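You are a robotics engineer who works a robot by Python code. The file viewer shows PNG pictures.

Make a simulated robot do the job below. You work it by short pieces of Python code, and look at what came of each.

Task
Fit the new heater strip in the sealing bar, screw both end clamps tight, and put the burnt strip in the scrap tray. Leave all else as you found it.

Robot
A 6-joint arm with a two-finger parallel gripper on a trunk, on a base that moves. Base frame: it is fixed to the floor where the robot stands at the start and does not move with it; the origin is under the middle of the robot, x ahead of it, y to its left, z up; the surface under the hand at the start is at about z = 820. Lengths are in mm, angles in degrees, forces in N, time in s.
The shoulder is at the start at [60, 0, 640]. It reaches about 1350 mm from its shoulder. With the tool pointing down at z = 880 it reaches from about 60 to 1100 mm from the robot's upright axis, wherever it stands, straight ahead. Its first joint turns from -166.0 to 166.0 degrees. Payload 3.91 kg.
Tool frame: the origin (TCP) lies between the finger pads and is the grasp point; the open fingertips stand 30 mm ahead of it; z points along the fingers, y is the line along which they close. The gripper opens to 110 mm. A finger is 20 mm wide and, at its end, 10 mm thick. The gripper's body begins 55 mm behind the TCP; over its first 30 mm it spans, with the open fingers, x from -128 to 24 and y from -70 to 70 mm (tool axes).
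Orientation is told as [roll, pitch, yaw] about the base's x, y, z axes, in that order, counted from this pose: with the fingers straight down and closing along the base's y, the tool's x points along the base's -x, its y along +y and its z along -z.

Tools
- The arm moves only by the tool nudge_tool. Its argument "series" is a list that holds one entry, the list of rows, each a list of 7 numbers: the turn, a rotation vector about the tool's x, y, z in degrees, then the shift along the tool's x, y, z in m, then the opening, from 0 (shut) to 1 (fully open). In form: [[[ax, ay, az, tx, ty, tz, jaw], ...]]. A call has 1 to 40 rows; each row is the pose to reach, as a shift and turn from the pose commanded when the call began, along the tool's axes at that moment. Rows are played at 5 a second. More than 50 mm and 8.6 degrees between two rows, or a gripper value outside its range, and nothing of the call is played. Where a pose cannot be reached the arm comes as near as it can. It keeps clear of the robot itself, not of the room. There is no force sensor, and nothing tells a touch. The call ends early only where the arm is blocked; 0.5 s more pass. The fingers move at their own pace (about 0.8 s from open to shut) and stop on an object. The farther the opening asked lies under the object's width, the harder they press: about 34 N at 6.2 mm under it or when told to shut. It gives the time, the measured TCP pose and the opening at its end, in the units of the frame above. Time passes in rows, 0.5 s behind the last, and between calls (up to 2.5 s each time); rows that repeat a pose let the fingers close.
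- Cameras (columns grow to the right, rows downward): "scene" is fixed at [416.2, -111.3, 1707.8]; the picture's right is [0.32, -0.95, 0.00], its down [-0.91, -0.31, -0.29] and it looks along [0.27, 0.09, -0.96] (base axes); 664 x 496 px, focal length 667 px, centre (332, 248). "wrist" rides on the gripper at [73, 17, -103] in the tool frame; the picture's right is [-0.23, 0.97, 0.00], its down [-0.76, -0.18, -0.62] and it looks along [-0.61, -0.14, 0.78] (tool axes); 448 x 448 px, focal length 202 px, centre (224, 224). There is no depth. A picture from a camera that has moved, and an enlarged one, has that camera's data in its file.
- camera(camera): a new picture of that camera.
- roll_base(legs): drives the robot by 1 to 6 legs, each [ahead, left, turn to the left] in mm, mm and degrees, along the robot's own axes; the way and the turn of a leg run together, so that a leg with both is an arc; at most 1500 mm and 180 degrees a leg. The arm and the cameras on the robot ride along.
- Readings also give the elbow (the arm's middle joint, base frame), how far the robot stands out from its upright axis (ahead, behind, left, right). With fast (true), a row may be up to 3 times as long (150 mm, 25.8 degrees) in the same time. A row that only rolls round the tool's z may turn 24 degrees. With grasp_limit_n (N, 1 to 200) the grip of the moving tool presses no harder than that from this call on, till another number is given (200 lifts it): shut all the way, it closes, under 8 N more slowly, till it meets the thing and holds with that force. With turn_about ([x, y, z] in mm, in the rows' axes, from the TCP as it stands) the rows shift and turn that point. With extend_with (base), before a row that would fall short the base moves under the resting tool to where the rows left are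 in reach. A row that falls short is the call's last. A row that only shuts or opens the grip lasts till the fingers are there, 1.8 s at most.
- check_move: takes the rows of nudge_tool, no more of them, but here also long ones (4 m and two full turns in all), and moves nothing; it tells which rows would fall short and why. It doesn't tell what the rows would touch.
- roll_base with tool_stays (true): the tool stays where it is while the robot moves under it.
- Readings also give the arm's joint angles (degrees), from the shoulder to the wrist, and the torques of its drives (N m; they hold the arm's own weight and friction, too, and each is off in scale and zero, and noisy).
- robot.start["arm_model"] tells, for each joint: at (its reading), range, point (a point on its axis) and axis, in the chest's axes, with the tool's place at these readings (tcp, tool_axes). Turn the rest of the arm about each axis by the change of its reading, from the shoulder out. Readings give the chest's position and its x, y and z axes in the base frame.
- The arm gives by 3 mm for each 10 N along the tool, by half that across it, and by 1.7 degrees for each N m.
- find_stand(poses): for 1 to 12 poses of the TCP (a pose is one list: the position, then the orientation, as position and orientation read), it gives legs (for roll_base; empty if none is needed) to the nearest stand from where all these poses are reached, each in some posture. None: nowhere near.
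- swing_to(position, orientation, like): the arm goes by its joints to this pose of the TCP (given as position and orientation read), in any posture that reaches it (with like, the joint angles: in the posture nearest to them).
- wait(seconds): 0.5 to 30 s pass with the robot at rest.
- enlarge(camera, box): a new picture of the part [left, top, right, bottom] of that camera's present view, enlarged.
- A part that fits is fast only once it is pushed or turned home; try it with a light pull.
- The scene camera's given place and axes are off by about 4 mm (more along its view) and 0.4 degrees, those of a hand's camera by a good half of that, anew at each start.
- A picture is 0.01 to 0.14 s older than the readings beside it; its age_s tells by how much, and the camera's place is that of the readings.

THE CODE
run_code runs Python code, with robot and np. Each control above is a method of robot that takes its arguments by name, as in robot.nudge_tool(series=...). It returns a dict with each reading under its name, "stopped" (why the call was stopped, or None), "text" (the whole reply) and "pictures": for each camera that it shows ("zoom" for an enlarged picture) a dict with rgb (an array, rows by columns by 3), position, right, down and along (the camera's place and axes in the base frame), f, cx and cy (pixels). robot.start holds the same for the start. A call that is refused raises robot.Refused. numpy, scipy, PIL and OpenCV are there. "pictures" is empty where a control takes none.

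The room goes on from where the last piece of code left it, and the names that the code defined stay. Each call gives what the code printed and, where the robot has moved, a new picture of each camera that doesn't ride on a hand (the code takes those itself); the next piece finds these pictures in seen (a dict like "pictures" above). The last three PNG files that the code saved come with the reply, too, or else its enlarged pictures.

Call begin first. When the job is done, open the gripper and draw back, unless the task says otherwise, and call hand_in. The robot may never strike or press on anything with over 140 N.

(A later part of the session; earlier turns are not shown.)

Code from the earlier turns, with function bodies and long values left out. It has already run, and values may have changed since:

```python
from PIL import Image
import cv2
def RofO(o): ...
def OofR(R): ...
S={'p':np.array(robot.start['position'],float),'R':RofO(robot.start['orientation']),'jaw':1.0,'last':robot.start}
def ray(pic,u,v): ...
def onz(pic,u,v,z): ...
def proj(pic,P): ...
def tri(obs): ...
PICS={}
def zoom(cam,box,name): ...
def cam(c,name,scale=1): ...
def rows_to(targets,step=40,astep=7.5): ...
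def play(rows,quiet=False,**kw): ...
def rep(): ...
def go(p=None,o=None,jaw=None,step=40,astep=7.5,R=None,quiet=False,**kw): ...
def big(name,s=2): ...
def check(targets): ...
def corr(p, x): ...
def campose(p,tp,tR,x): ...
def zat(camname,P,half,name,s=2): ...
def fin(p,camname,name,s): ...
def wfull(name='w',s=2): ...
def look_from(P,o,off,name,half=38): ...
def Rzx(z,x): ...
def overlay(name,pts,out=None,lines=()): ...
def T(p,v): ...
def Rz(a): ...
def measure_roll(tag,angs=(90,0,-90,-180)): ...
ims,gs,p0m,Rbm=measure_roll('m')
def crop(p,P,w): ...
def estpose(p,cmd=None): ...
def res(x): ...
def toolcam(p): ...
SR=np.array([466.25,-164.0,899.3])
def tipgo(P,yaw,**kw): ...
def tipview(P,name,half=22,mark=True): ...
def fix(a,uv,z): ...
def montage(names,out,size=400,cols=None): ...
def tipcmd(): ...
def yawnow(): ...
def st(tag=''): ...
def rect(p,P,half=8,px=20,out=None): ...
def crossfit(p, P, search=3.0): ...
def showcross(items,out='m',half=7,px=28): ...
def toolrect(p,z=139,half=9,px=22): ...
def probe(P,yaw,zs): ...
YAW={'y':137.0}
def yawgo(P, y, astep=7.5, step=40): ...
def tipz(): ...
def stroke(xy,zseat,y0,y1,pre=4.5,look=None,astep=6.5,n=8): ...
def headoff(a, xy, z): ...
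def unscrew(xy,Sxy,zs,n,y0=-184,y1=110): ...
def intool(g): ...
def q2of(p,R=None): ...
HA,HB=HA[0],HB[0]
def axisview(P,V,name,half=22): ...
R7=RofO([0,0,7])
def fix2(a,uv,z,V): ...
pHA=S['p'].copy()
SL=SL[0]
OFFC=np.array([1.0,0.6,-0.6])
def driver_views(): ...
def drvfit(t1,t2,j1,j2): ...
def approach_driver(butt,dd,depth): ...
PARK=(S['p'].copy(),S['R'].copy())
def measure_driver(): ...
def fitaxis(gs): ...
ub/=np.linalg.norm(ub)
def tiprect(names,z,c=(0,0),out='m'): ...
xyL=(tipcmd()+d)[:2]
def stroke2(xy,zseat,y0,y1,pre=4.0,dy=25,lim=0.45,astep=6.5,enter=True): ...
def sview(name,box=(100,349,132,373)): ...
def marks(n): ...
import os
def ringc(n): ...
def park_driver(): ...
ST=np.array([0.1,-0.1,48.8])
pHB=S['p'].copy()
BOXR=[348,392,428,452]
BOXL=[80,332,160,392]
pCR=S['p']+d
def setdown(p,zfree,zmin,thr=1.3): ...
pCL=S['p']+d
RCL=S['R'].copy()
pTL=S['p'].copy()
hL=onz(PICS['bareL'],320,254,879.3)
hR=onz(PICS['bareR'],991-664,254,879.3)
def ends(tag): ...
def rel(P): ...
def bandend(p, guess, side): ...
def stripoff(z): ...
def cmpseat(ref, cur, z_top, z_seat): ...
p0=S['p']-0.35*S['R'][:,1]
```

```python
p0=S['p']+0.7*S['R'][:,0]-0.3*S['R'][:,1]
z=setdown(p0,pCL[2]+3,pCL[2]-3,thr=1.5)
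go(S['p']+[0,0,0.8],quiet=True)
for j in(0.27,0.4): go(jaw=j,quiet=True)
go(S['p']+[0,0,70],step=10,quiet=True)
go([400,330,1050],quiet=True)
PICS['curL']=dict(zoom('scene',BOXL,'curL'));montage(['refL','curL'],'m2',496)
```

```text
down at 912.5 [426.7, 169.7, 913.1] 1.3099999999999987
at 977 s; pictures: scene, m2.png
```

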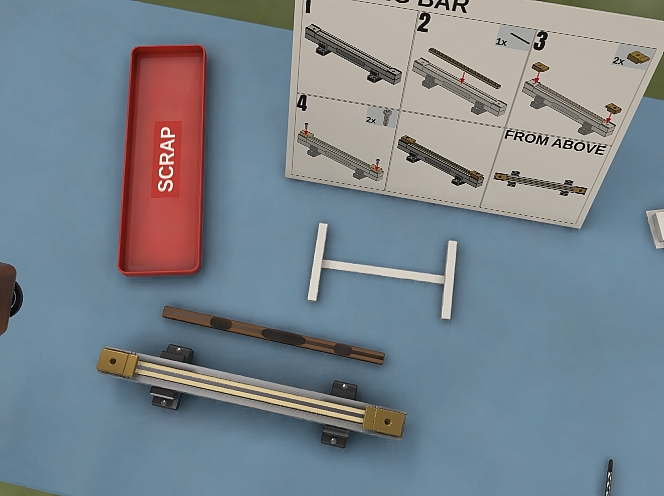

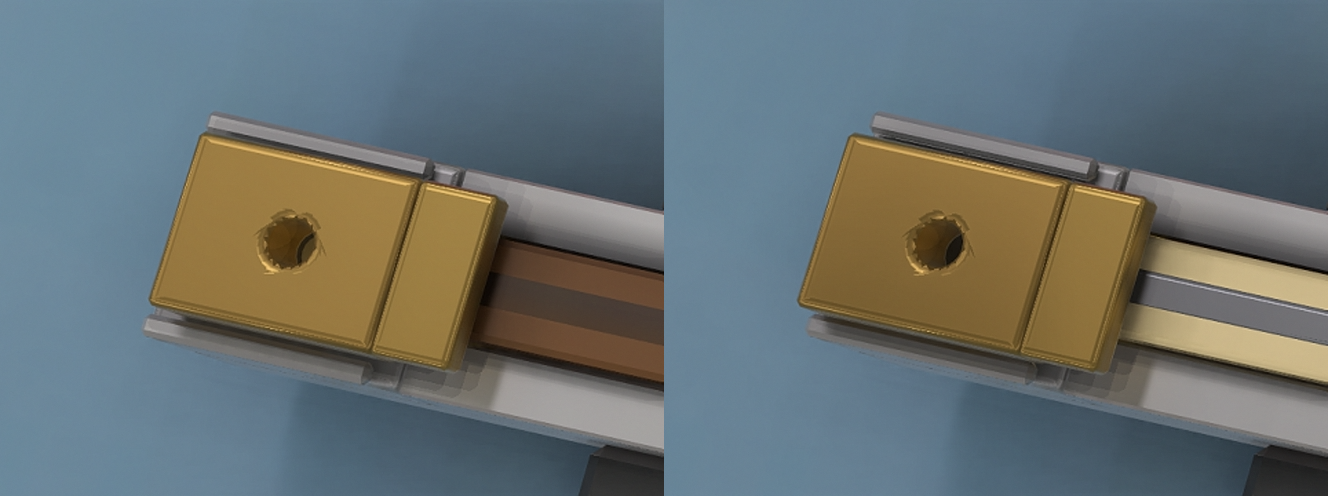

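```python
print('curL',rel(onz(PICS['curL'],938-664,243,895.3)))
go(p0*[1,1,0]+[0,0,960],quiet=True);go(p0*[1,1,0]+[0,0,915.5],step=8,quiet=True)
zat('wrist',np.r_[SL[:2],888],50,'o0',1)
go(jaw=0,grasp_limit_n=10,quiet=True)
zat('wrist',np.r_[SL[:2],888],50,'o1',1)
go(S['p']-2.2*S['R'][:,0]+[0,0,0.3],step=0.6)
zat('wrist',np.r_[SL[:2],888],50,'o2',1)
def seatviews(ns):
    ims=[]
    for n in ns:
        im=np.clip(rect(toolcam(PICS[n]),[15,0,35.8],20,10)[:,::-1]*1.3,0,255).astype(np.uint8).copy()
        for y in range(0,400,20): im[y,::5]=(255,0,0)
        ims.append(im)
        if os.path.exists(n+'.png'): os.remove(n+'.png')
    Image.fromarray(np.hstack(ims)).save('m.png')
seatviews(['gripL','o0','o1','o2'])
```

```text
curL [170.4   -0.44]
t 982.8 pos [427.3, 168.8, 915.9] ori [0.0, 0.3, -83.6] w 26.0 err [2.3  1.91 0.1 ] aerr [ 0.3   0.03 -0.22] q [-24.6, -17.9, 0.0, 122.9, 0.3, 74.9, 108.0]
at 983 s; pictures: scene, m.png
```

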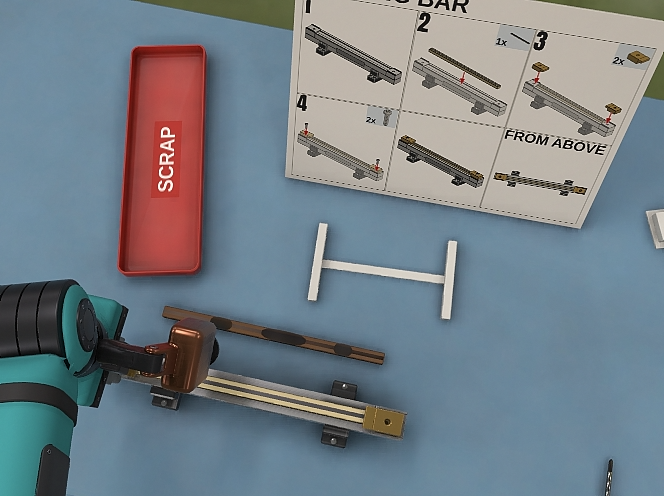

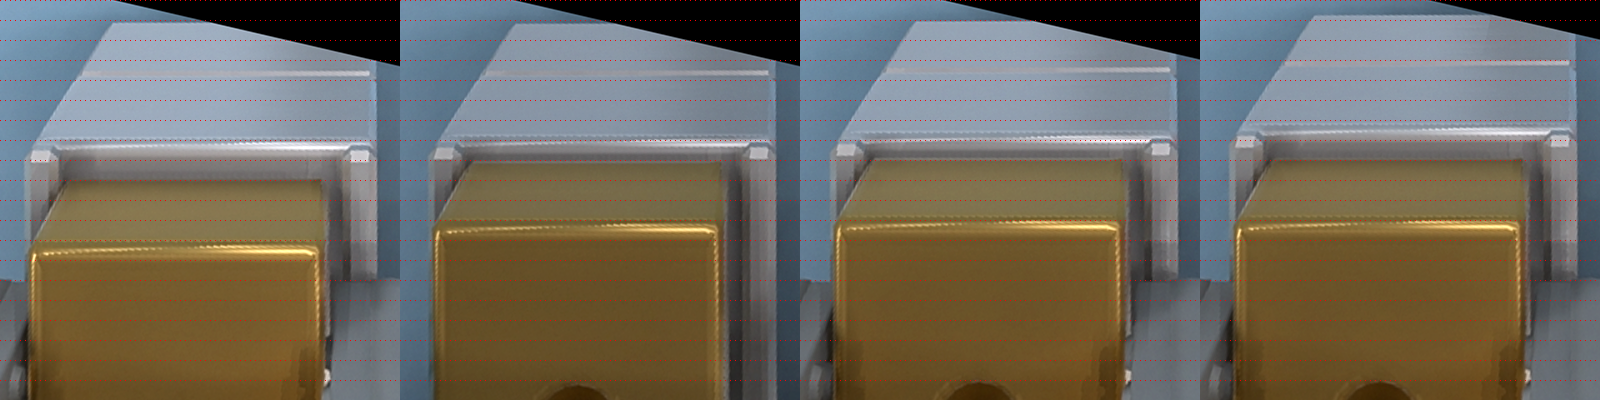

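```python
go(S['p']-1.2*S['R'][:,0]+[0,0,-0.3],step=0.6,quiet=True)
zat('wrist',np.r_[SL[:2],888],50,'o1',1)
for j in(0.27,0.4): go(jaw=j,quiet=True)
zat('wrist',np.r_[SL[:2],888],50,'o2',1)
seatviews(['gripL','o1','o2'])
go(S['p']+[0,0,70],step=10,quiet=True)
go([400,330,1050],quiet=True)
PICS['curL']=dict(zoom('scene',BOXL,'curL'));montage(['refL','curL'],'m2',400)
```

```text
at 988 s; pictures: scene, m.png, m2.png
```

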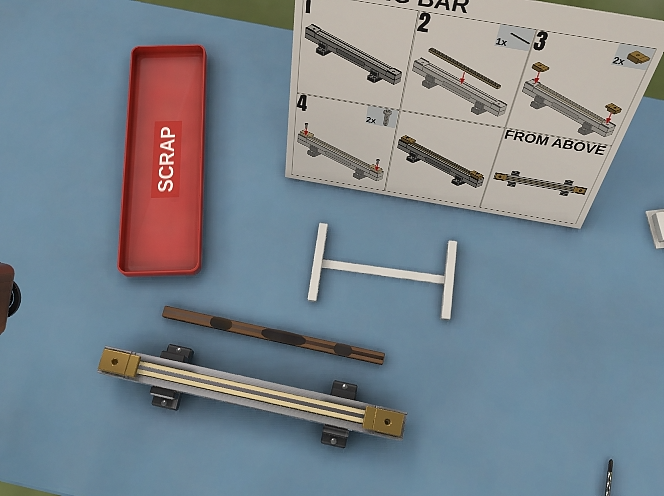

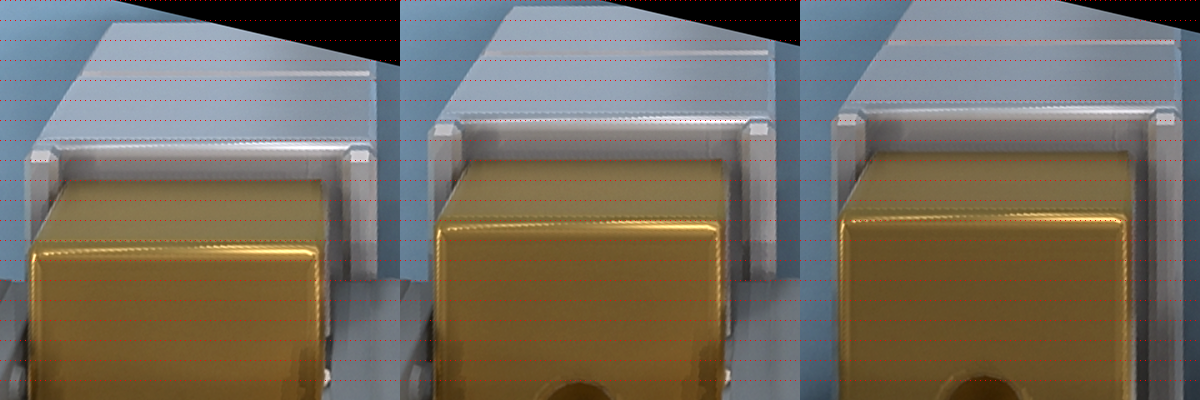

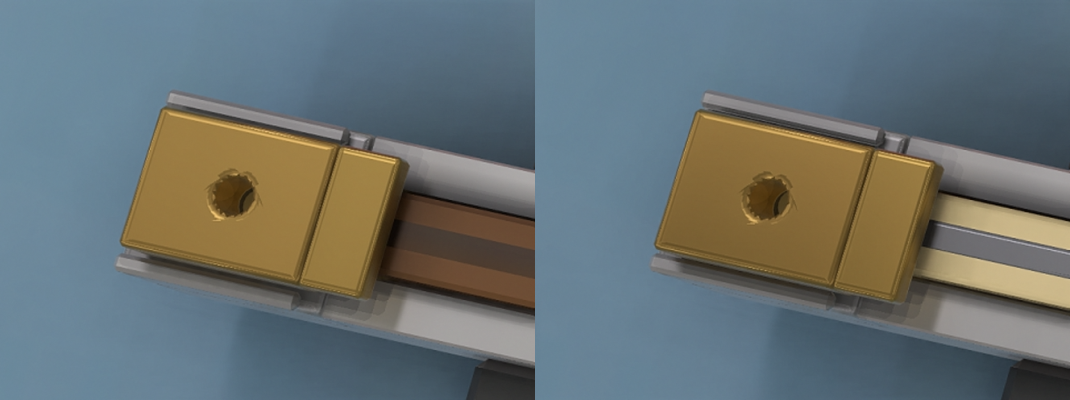

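```python
go([450,100,1010],[0,0,7],jaw=0.2,quiet=True)
def to_rest(pH_):
    go([500,-200,990],[0,0,7],jaw=0.2,step=35,quiet=True);go([640,-480,980],step=35,quiet=True)
    go(pH_+[-30,0,50],step=30,quiet=True)
    k=zat('wrist',pH_+[0,0,-27],26,'k0',1)
    go(pH_+[0,0,12],step=10)
to_rest(pHB)
a=axisview(np.r_[HB[:2],851],[0,0,30],'a',26)
```

```text
t 1000.5 pos [848.0, -461.3, 887.9] ori [0.1, 0.1, 7.1] w 21.5 err [ 1.27  1.76 -1.46] aerr [0.09 0.11 0.1 ] q [30.4, 32.7, 0.0, 63.8, 0.1, 83.4, -37.5]
tip [ 847.36 -461.29  857.79] hit px [333.7  326.05]
at 1001 s; pictures: scene, k0.png, a.png
```

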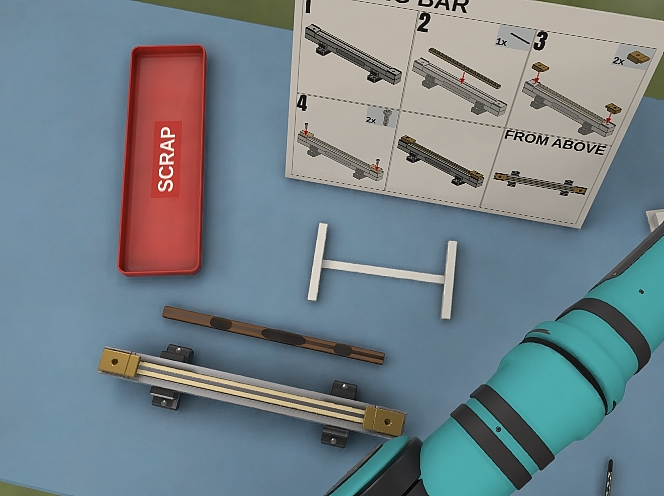

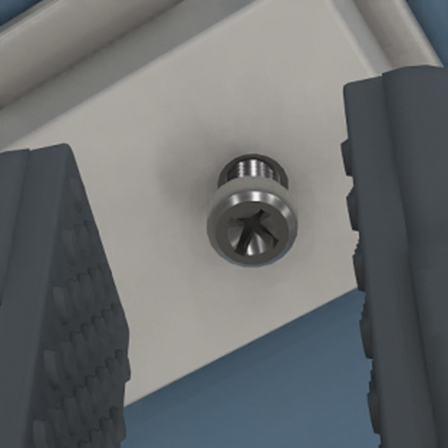

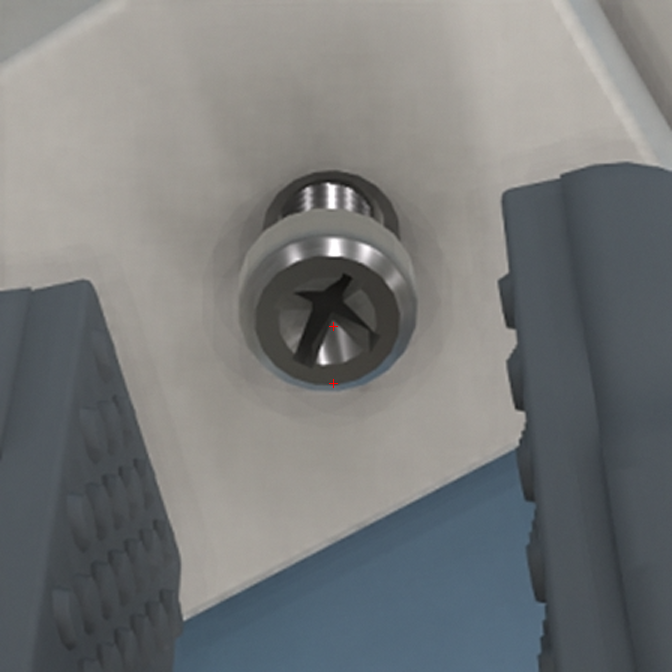

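```python
def take_screw(uv,zc):
    d=fix2(PICS['a'],uv,850.0,[0,0,30]);p=S['p']+d;p[2]=zc
    go(p,step=3,quiet=True);go(jaw=0,grasp_limit_n=8)
    go(p+[0,0,14],step=2,grasp_limit_n=10,quiet=True);go(p+[0,0,60],step=10,quiet=True)
    go([640,-480,980],step=35,quiet=True);go([500,-200,990],step=35,quiet=True)
take_screw((328,320),876.2)
CLh=np.r_[SL[:2],895.0]
go(CLh+[0,0,35]-R7@ST-OFFC,step=30,quiet=True)
go(CLh+[0,0,5]-R7@ST-OFFC,step=8)
a=axisview(CLh,ST,'a')
```

```text
shift [ 0.1  -0.35  0.  ]
t 1003.2 pos [848.8, -461.5, 874.6] ori [0.0, 0.2, 7.1] w 9.9 err [ 1.97  1.91 -1.6 ] aerr [-0.02  0.2   0.1 ] q [30.4, 32.8, 0.0, 64.9, -0.1, 82.1, -37.5]
t 1016.4 pos [429.2, 169.1, 948.7] ori [0.0, 0.3, 7.0] w 9.8 err [ 2.5  0.7 -0.7] aerr [-0.04  0.3   0.  ] q [-24.7, -18.0, 0.0, 119.5, 0.1, 78.8, 17.6]
tip [428.46 169.19 900.11] hit px [361.74 354.81]
at 1016 s; pictures: scene, a.png
```

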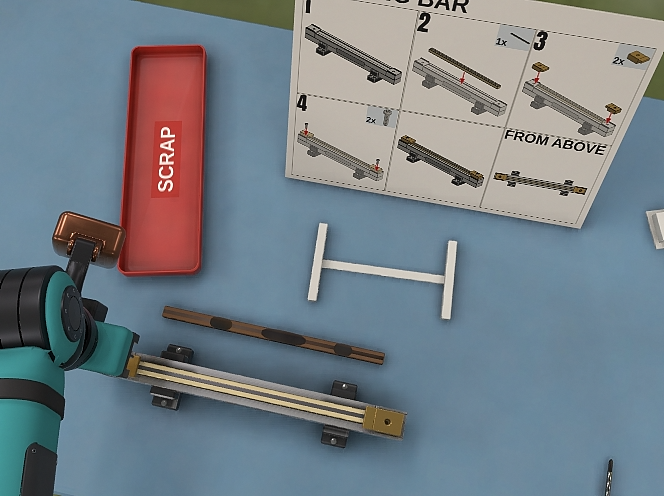

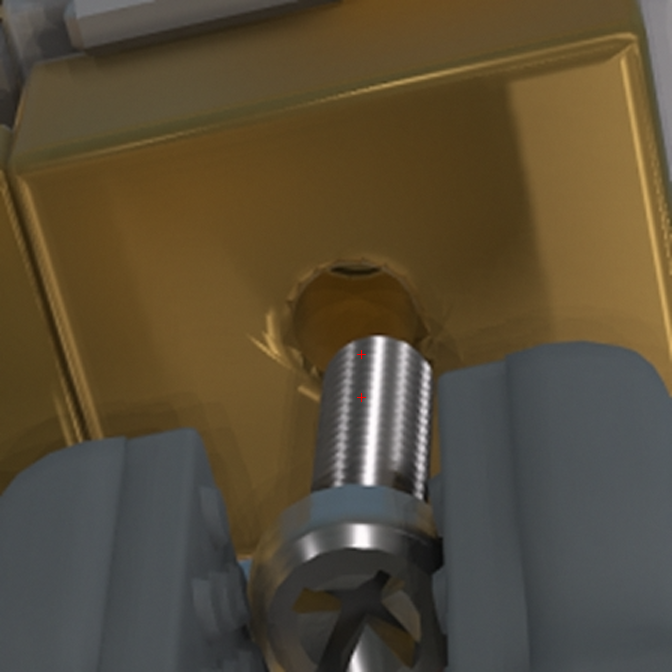

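```python
ST=np.array([0.6,0.85,48.8]);SH=np.array([0,0,26.8])
d=fix2(PICS['a'],(355,330),CLh[2],ST)
tipc=S['p']+S['R']@ST+d
axs=(ST-SH)/np.linalg.norm(ST-SH)
Rn=R7@Rzx(axs,[1,0,0]).T
go(tipc+[0,0,-3.3]-Rn@ST,R=Rn,step=2,astep=2)
def screwview(P,name):
    a=zat('wrist',P,22,name,1)
    tp=T(a,ST);hit=np.r_[tp[:2],P[2]]
    a=dict(a);a['rgb']=cv2.resize(a['rgb'],None,fx=1.5,fy=1.5,interpolation=cv2.INTER_CUBIC);a['f']*=1.5;a['cx']*=1.5;a['cy']*=1.5;a['hit']=hit;PICS[name]=a
    overlay(name,[hit,tp]);print('tip',tp,'hit px',proj(a,hit));return a
a=screwview(CLh,'a')
```

```text
shift [-0.88 -1.1   0.  ]
t 1017.4 pos [426.3, 169.9, 944.7] ori [-2.1, -1.5, 7.1] w 9.8 err [ 2.03  0.88 -1.39] aerr [0.1  0.07 0.1 ] q [-26.2, -18.7, 0.0, 120.4, -2.6, 77.5, 19.7]
tip [426.51 169.91 895.8 ] hit px [377.28 317.14]
at 1017 s; pictures: scene, a.png
```

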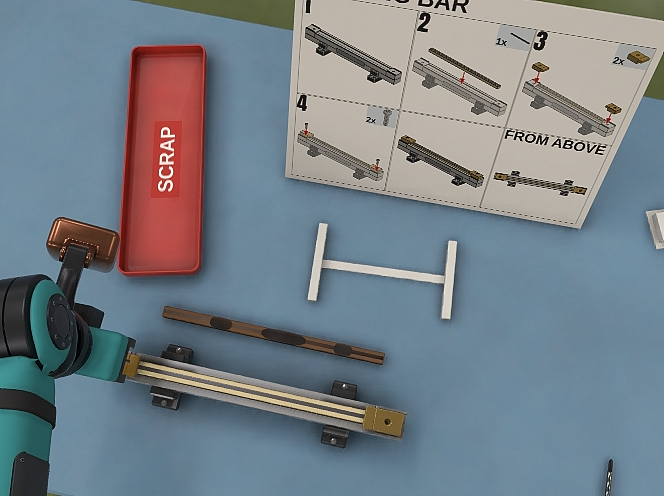

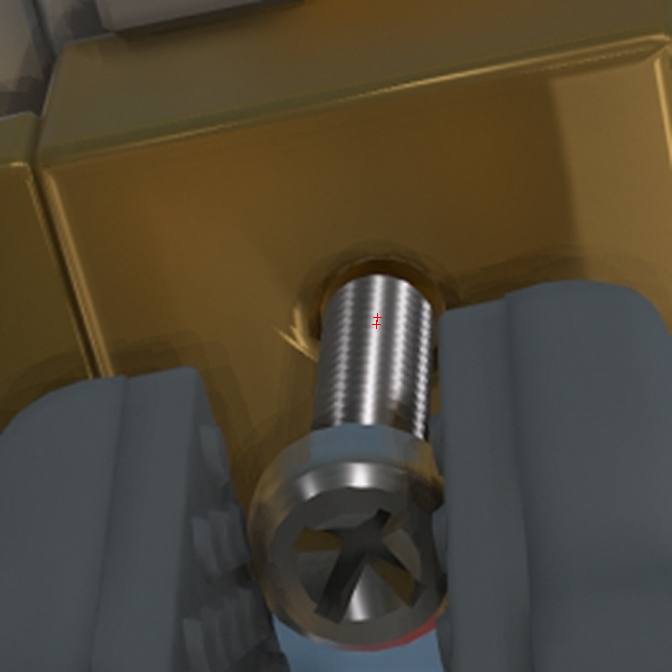

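```python
def insert_screw(p0,P,steps=(3,6,9,12,14,15.5,16.5,17.5,18.5)):
    b0=S['last']['joint torques'][3];nm=[]
    for dz_ in steps:
        go(p0-[0,0,dz_],step=1.5,quiet=True);f_=S['last']['joint torques'][3]-b0;print(dz_,S['last']['position'],round(f_,2))
        if dz_ in(6,12): zat('wrist',P+[0,0,3],30,f'e{len(nm)}',1);nm.append(f'e{len(nm)}')
        if f_>1.3: break
    zat('wrist',P+[0,0,3],30,f'e{len(nm)}',1);nm.append(f'e{len(nm)}')
    montage(nm,'m',448)
insert_screw(S['p']+0.2*S['R'][:,1],CLh)
```

```text
3 [425.1, 169.7, 941.6] 0.11
6 [424.9, 170.9, 938.7] 0.5
9 [424.3, 170.8, 937.1] 0.51
12 [426.8, 171.8, 932.4] 0.82
14 [425.4, 170.2, 930.8] 0.59
15.5 [425.1, 170.1, 929.4] 0.73
16.5 [426.0, 170.8, 927.8] 1.29
17.5 [426.1, 171.0, 928.2] 1.31
at 1023 s; pictures: scene, m.png
```

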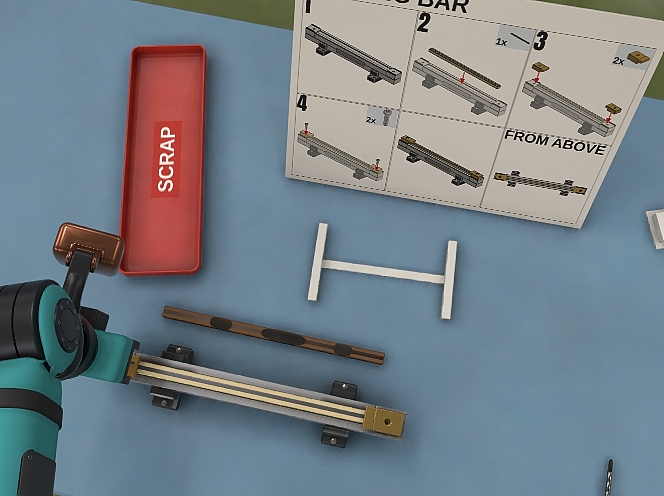

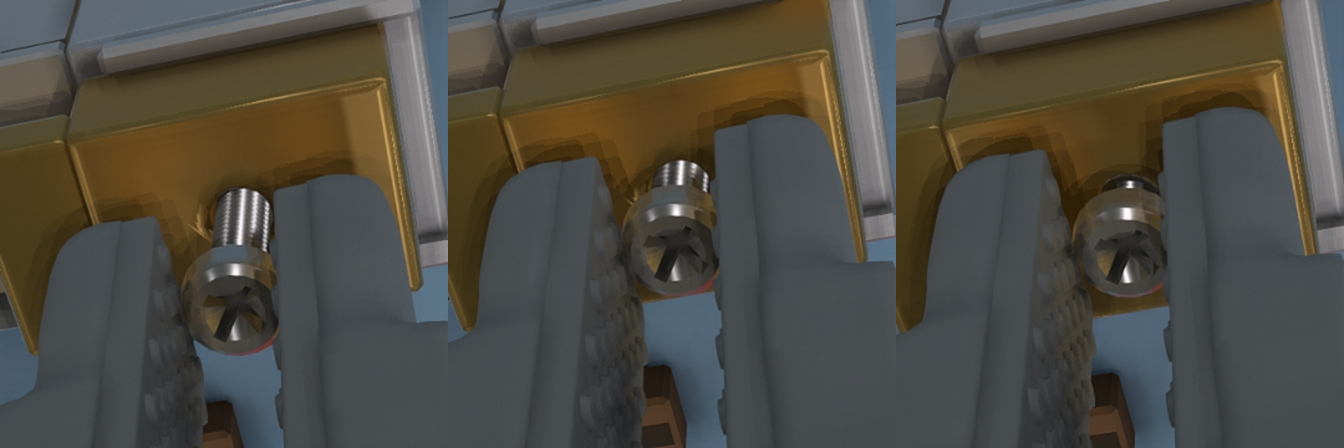

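```python
go(S['p']+[0,0,0.7],quiet=True)
for j in(0.125,0.2): go(jaw=j,quiet=True)
go(S['p']+[0,0,50],step=10,quiet=True)
to_rest(pHA)
sview('e6');os.remove('e6.png');print(ringc('e6'))
montage([marks('e5'),marks('e6')],'m',400)
a=axisview(np.r_[HA[:2],850],[0,0,30],'a',26);os.remove('k0.png')
```

```text
t 1035.3 pos [866.7, -498.5, 888.8] ori [0.1, 0.0, 6.9] w 21.9 err [ 1.03  0.82 -1.55] aerr [ 0.1   0.01 -0.1 ] q [31.7, 37.0, 0.0, 56.3, 0.1, 86.5, -38.6]
(np.int64(281), np.int64(239))
tip [ 867.32 -497.62  859.27] hit px [359.51 383.66]
at 1035 s; pictures: scene, m.png, a.png
```

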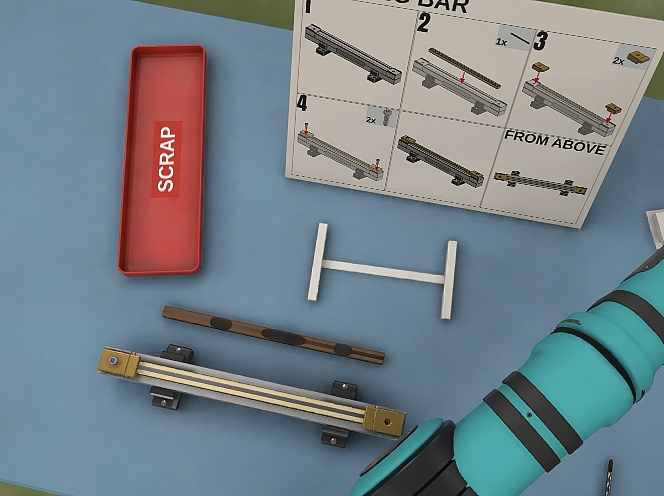

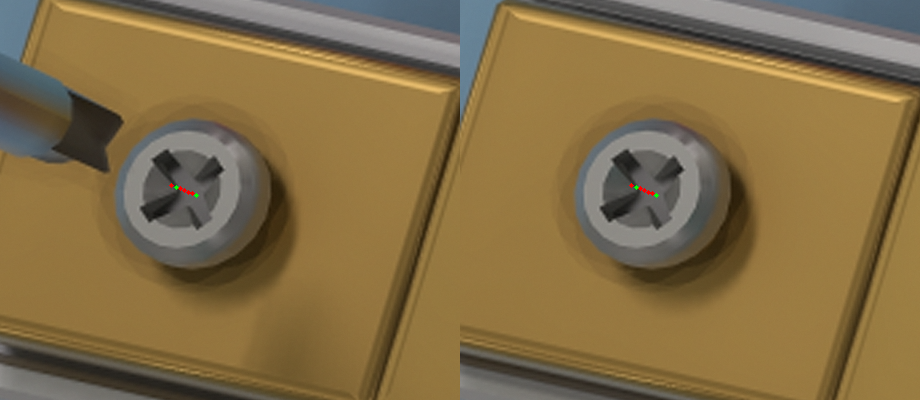

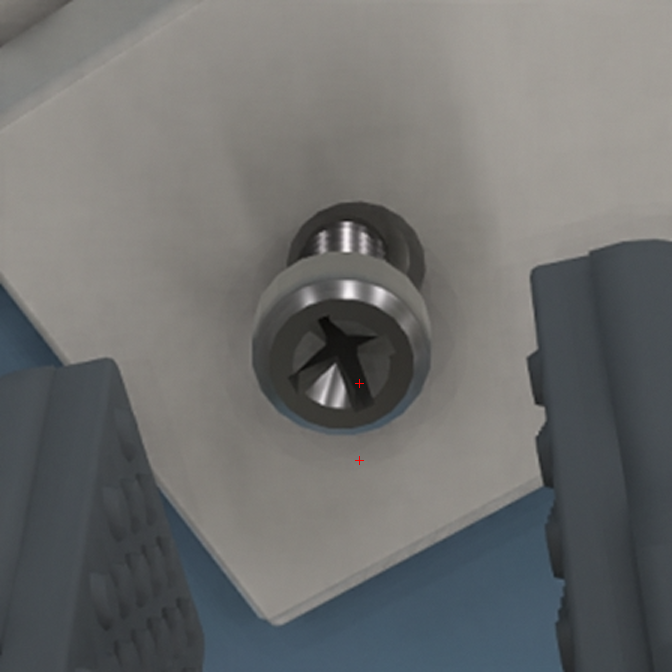

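```python
take_screw((342,364),876.5)
ST=np.array([0,0,48.8])
CRh=np.r_[SR[:2]+0.4*ub[:2],895.3]
go(CRh+[0,0,35]-R7@ST-OFFC,R=R7,step=30,quiet=True)
go(CRh+[0,0,5]-R7@ST-OFFC-[0.7,0.8,0],step=8)
a=screwview(CRh,'a')
```

```text
shift [-1.42 -0.91  0.  ]
t 1038.3 pos [866.6, -497.4, 875.3] ori [-0.1, 0.0, 6.9] w 9.9 err [ 2.35  2.82 -1.2 ] aerr [-0.1  -0.01 -0.1 ] q [31.7, 36.9, 0.0, 58.0, -0.1, 84.8, -38.7]
t 1048.6 pos [465.4, -163.5, 948.3] ori [0.0, 0.1, 6.9] w 9.9 err [ 0.9  1.5 -1.4] aerr [-0.01  0.1  -0.1 ] q [21.9, -15.0, 0.0, 117.1, -0.1, 77.9, -28.8]
tip [ 465.88 -163.29  899.33] hit px [363.9  349.86]
at 1049 s; pictures: scene, a.png
```

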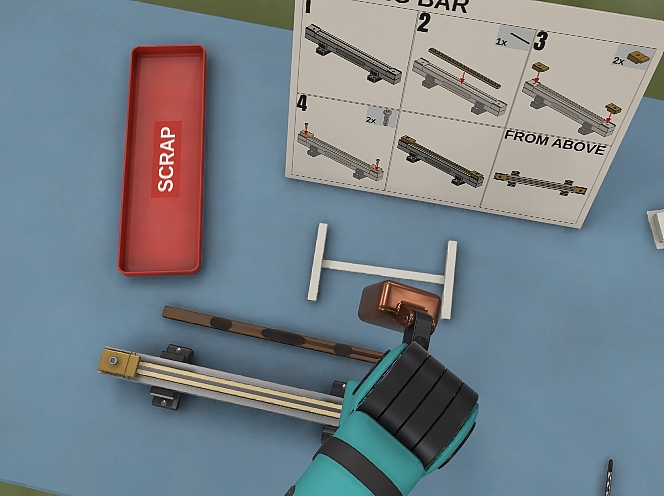

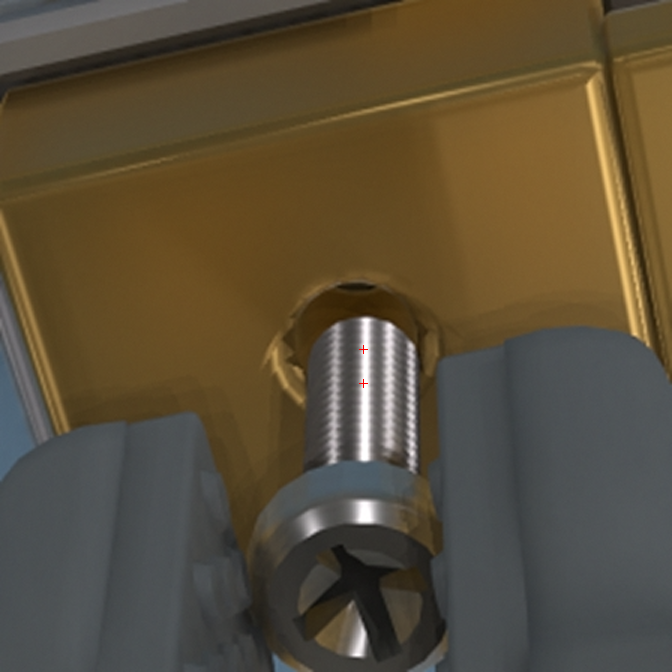

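```python
ST=np.array([0.7,0,49.3])
d=fix2(PICS['a'],(356,345),CRh[2],ST)
go(S['p']+d+[0,0,-2.8],step=2)
a=screwview(CRh,'a')
```

```text
shift [ 0.37 -0.32  0.  ]
t 1049.4 pos [466.2, -163.5, 946.6] ori [0.0, 0.0, 6.9] w 9.9 err [ 1.33  1.82 -0.3 ] aerr [-0.   0.  -0.1] q [22.0, -14.9, 0.0, 117.3, -0.1, 77.6, -28.9]
tip [ 465.27 -163.84  897.  ] hit px [330.41 322.78]
at 1049 s; pictures: scene, a.png
```

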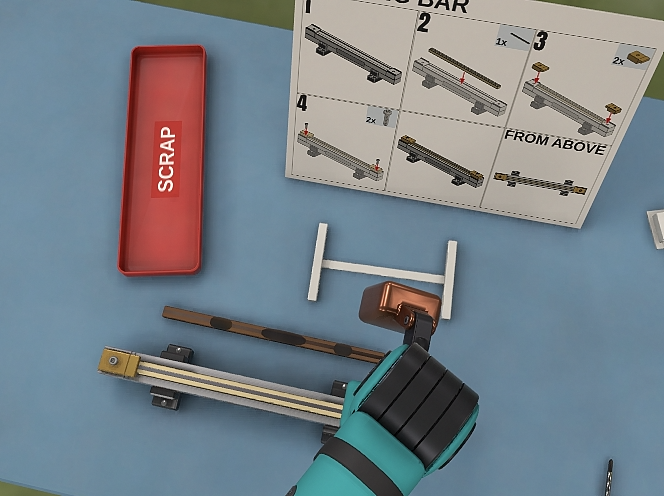

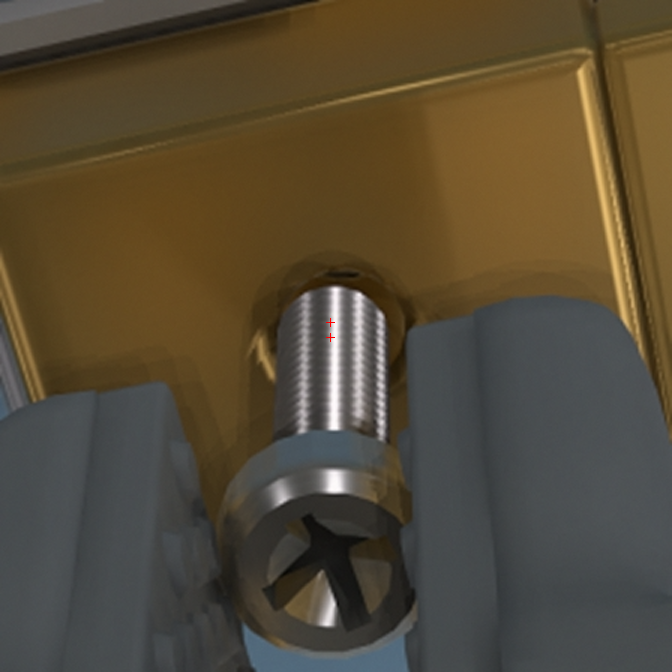

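```python
insert_screw(S['p']-0.5*S['R'][:,0]+0.15*S['R'][:,1],CRh,steps=(3,6,9,12,14,15.5,16.5,17.5,18.5,19.5))
go(S['p']+[0,0,0.7],quiet=True)
for j in(0.125,0.2): go(jaw=j,quiet=True)
go(S['p']+[0,0,50],step=10,quiet=True)
go(jaw=0.7,quiet=True)
look_from(SR,[0,-55,7],[15,5,85],'s3',30)
go(S['p']+[0,-40,40],quiet=True)
go([420,-400,1000],[0,0,7],quiet=True)
PICS['curR']=dict(zoom('scene',BOXR,'curR'));montage(['s1','s3','curR'],'m2',448)
```

```text
3 [468.1, -164.1, 943.1] 0.52
6 [466.8, -164.4, 940.2] -0.37
9 [466.7, -164.1, 937.4] -0.33
12 [466.3, -162.8, 934.4] 0.0
14 [468.1, -164.6, 932.3] 0.55
15.5 [468.5, -163.3, 929.1] 0.57
16.5 [468.0, -164.5, 929.5] -0.25
17.5 [467.8, -163.8, 928.0] -0.17
18.5 [467.8, -164.4, 928.2] 0.77
19.5 [467.8, -164.4, 928.1] 3.57
t 1061.7 pos [408.5, -174.7, 959.4] ori [0.3, -54.8, 6.8] w 77.0 err [ 2.21  1.7  -0.94] aerr [0.15 0.22 0.05] q [47.4, -32.0, 0.0, 136.3, 56.7, 53.1, -81.1]
at 1065 s; pictures: scene, m.png, m2.png
```

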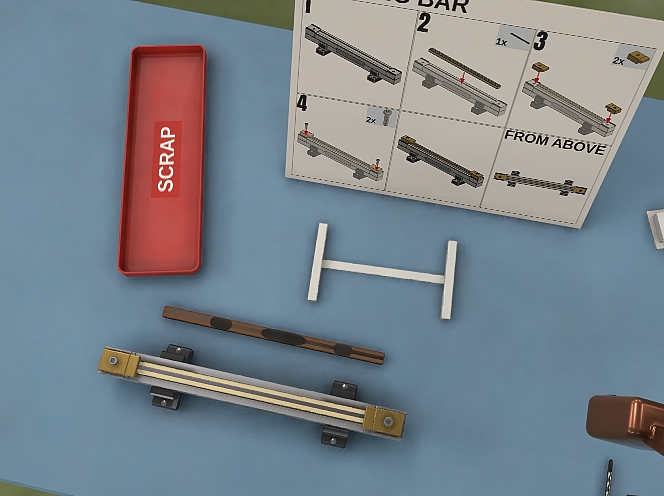

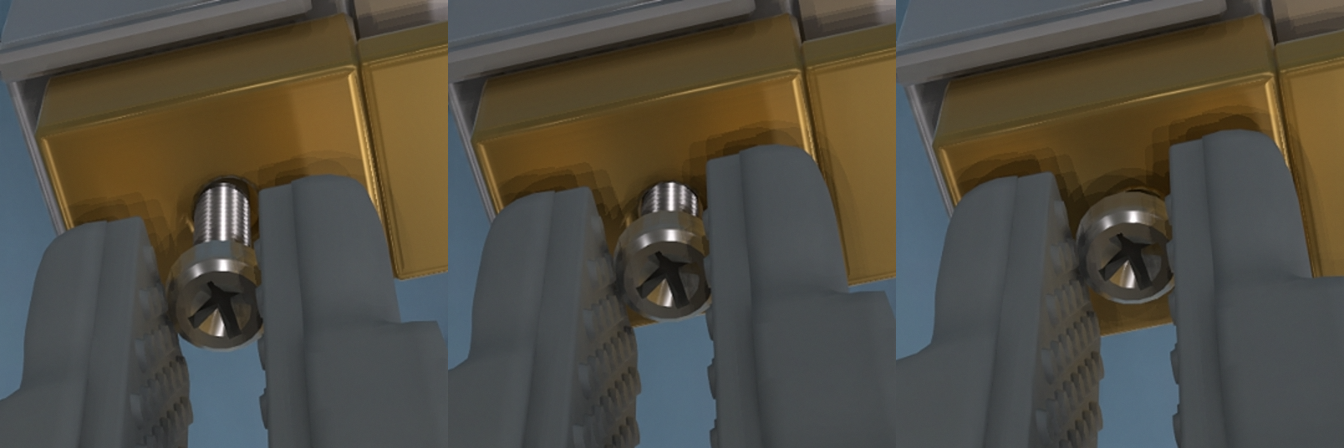

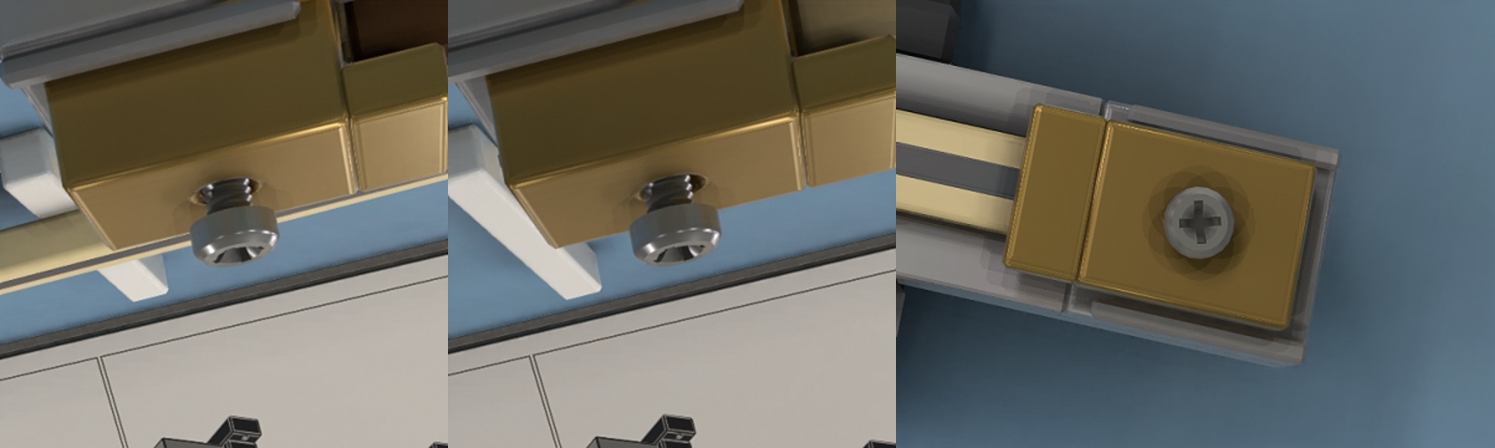

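```python
go(jaw=0.5,quiet=True)
d1,d2=driver_views();os.remove('d1.png');os.remove('d2.png')
ddp=PARK[1][:,2];buttp=PARK[0]+OFFC-52*ddp
GH=approach_driver(buttp,ddp,52)
b=zat('wrist',S['p']+ddp*60,70,'b',1);b2=zat('wrist',T(b,[3,0,130]),24,'b2',1)
overlay('b',[T(b,[0,0,z]) for z in(156,65,0)]);overlay('b2',[T(b2,[0,0,156]),T(b2,[3,0,156]),T(b2,[0,0,100])])
for n in('b','b2'): PICS[n+'o']=dict(PICS[n],rgb=np.array(Image.open(n+'.png')));os.remove(n+'.png')
montage(['bo','b2o'],'m',600);montage(['d1','d2'],'m2',600)
```

```text
t 1091.3 pos [349.3, -462.3, 836.6] ori [0.7, 86.6, -174.7] w 55.0 err [ 1.56  0.59 -1.37] aerr [-0.04 -0.01  0.03] q [80.0, 3.8, 0.0, 134.6, 91.8, 83.9, 41.4]
at 1091 s; pictures: scene, m.png, m2.png
```

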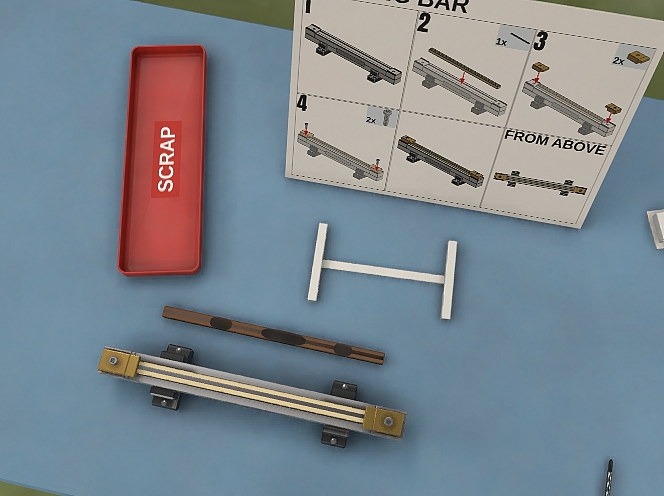

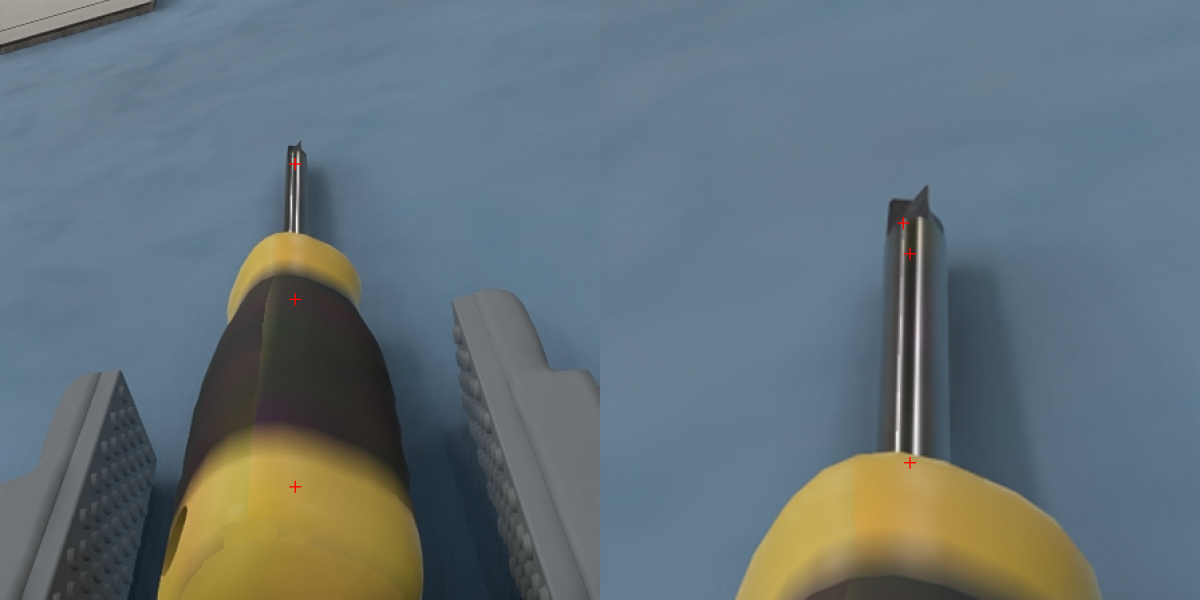

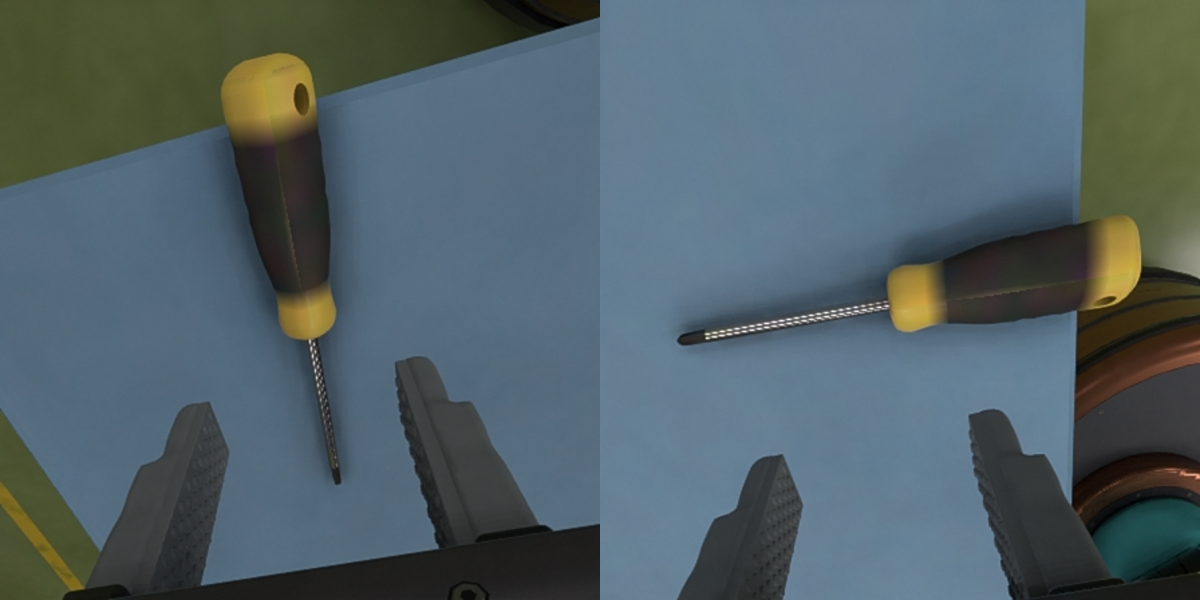

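```python
go(S['p']+18.5*ddp+[0,0,0.4],step=4)
go(jaw=0,grasp_limit_n=10,quiet=True)
go(jaw=0,grasp_limit_n=200)
PARK=(S['p'].copy(),S['R'].copy())
go(S['p']+[0,0,20],step=7,quiet=True)
go(S['p']+[0,0,200],step=30,quiet=True)
go([500,-250,1050],R=Rbm,step=30,quiet=True)
gs=measure_driver();print(fitaxis(gs))
TIP=np.array([0,0,152.])
go([480,-220,1130],step=30,quiet=True)
go([470,-160,1120],[0,0,7],astep=6,quiet=True);YAW['y']=7
Pt=SL-11*ub
yawgo([Pt[0],Pt[1],960],7,step=30);yawgo([Pt[0],Pt[1],915],7,step=12)
tipview([Pt[0],Pt[1],895],'e0');tiprect(['e0'],138,(0,0),'m2')
```

```text
t 1092.7 pos [368.0, -459.1, 834.6] ori [0.7, 86.6, -174.7] w 55.0 err [ 1.86  2.32 -2.67] aerr [-0.04 -0.01  0.03] q [77.8, 4.0, 0.0, 134.5, 93.6, 82.4, 41.3]
t 1095.2 pos [368.1, -458.5, 835.3] ori [-3.1, 86.5, -178.4] w 33.3 err [ 1.96  2.92 -1.97] aerr [0.18 0.1  0.12] q [77.7, 3.9, 0.0, 134.4, 93.4, 82.2, 41.7]
(array([  0.44,   1.29, 151.05]), [array([ 2.6, -2.7]), array([0.5, 3.1]), array([ 1.3, -0.3])])
e0 tip [429.31 159.23 913.69] hit px [364.3  349.23] tq [1.24, -6.82, -0.27, -21.37, -0.05, -0.27, 0.21]
at 1118 s; pictures: scene, m.png, m2.png
```

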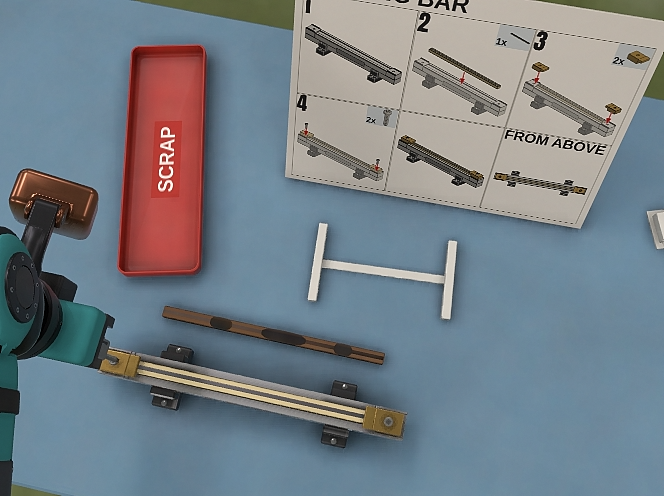

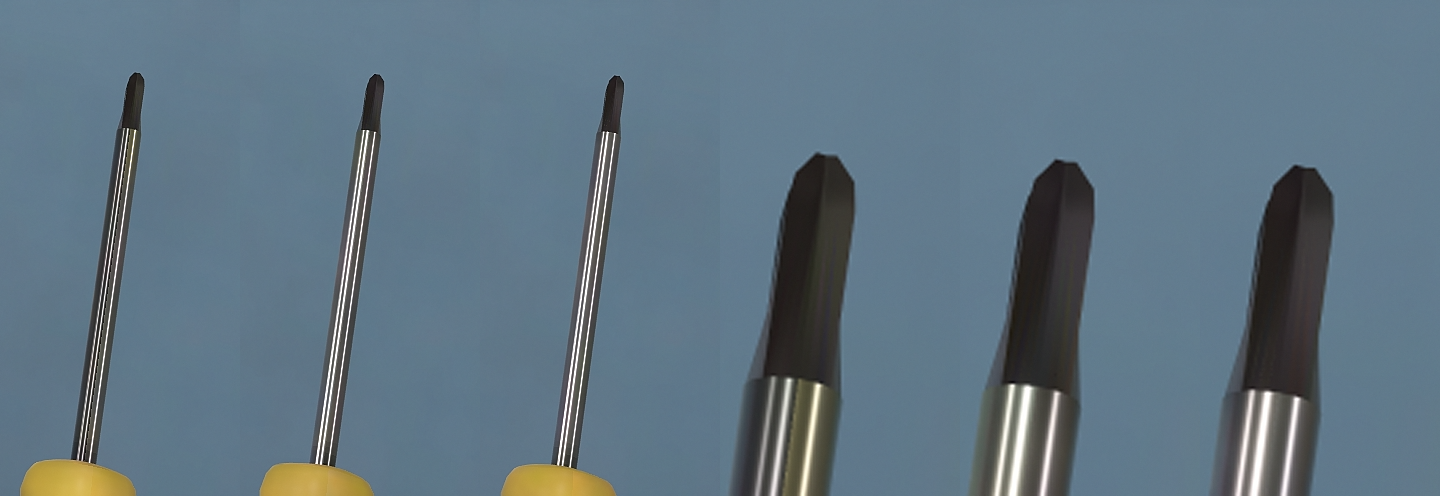

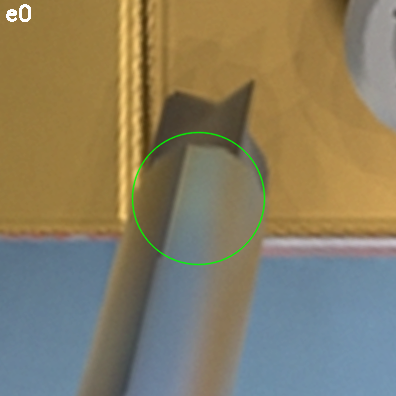

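```python
TIP=np.array([-0.2,0.2,151.0])
HL=np.r_[SL[:2],903.0]
yawgo([*xyL,918],180,astep=8);yawgo([*xyL,908],180,step=4)
a=tipview(HL,'a',half=14);print(crossfit(a,HL),a['hit']);rep()
```

```text
a tip [429.01 168.69 908.71] hit px [361.03 318.61] tq [1.26, -6.45, 0.44, -20.5, 0.02, 0.0, 0.22]
[428.19 169.62 903.  ] [428.99 168.68 903.  ]
t 1124.7 pos [429.4, 169.4, 1059.7] ori [0.1, -0.2, 180.0] w 33.3 err [2.35 1.94 0.1 ] aerr [-0.1  0.2  0. ] q [-24.7, -18.2, 0.0, 108.1, -0.1, 90.3, -155.2]
at 1125 s; pictures: scene, a.png
```

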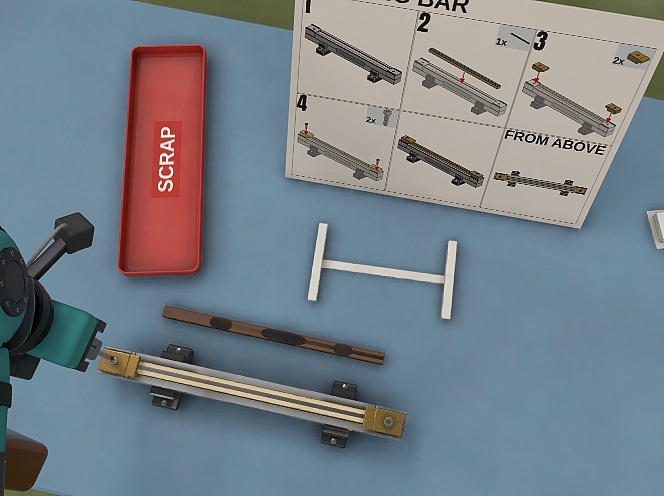

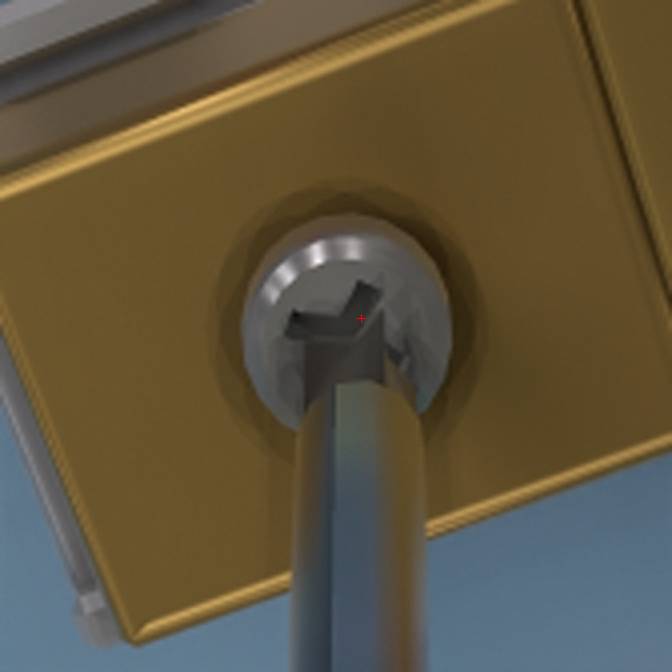

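```python
d=fix(PICS['a'],(348,342),903.0);xyL2=(tipcmd()+d)[:2];print(xyL2)
zs=899.0
log=stroke2(xyL2,zs,180,-138,pre=3.2,dy=20,lim=0.3)
yawgo([*xyL2,zs+22],YAW['y'],step=4)
yawgo([*xyL2,zs+22],180,astep=8.3)
sview('e7');os.remove('e7.png');print(ringc('e7'))
montage([marks('e6'),marks('e7')],'m',400)
```

```text
shift [-0.98  0.92  0.  ]
[426.87 168.78]
z [900.6 899.4 899.3 898.8 898.7 898.7 898.6 898.5 898.5 898.4 898.4 898.3 898.3 900.1 900.1 900.  898.9] f 8.3 
 t6 [ 0.03 -0.04 -0.08 -0.05  0.03 -0.08 -0.07 -0.06 -0.09 -0.06  0.01 -0.01  0.01 -0.1  -0.11 -0.02  0.01] w 33.3
(np.int64(285), np.int64(240))
at 1159 s; pictures: scene, m.png
```

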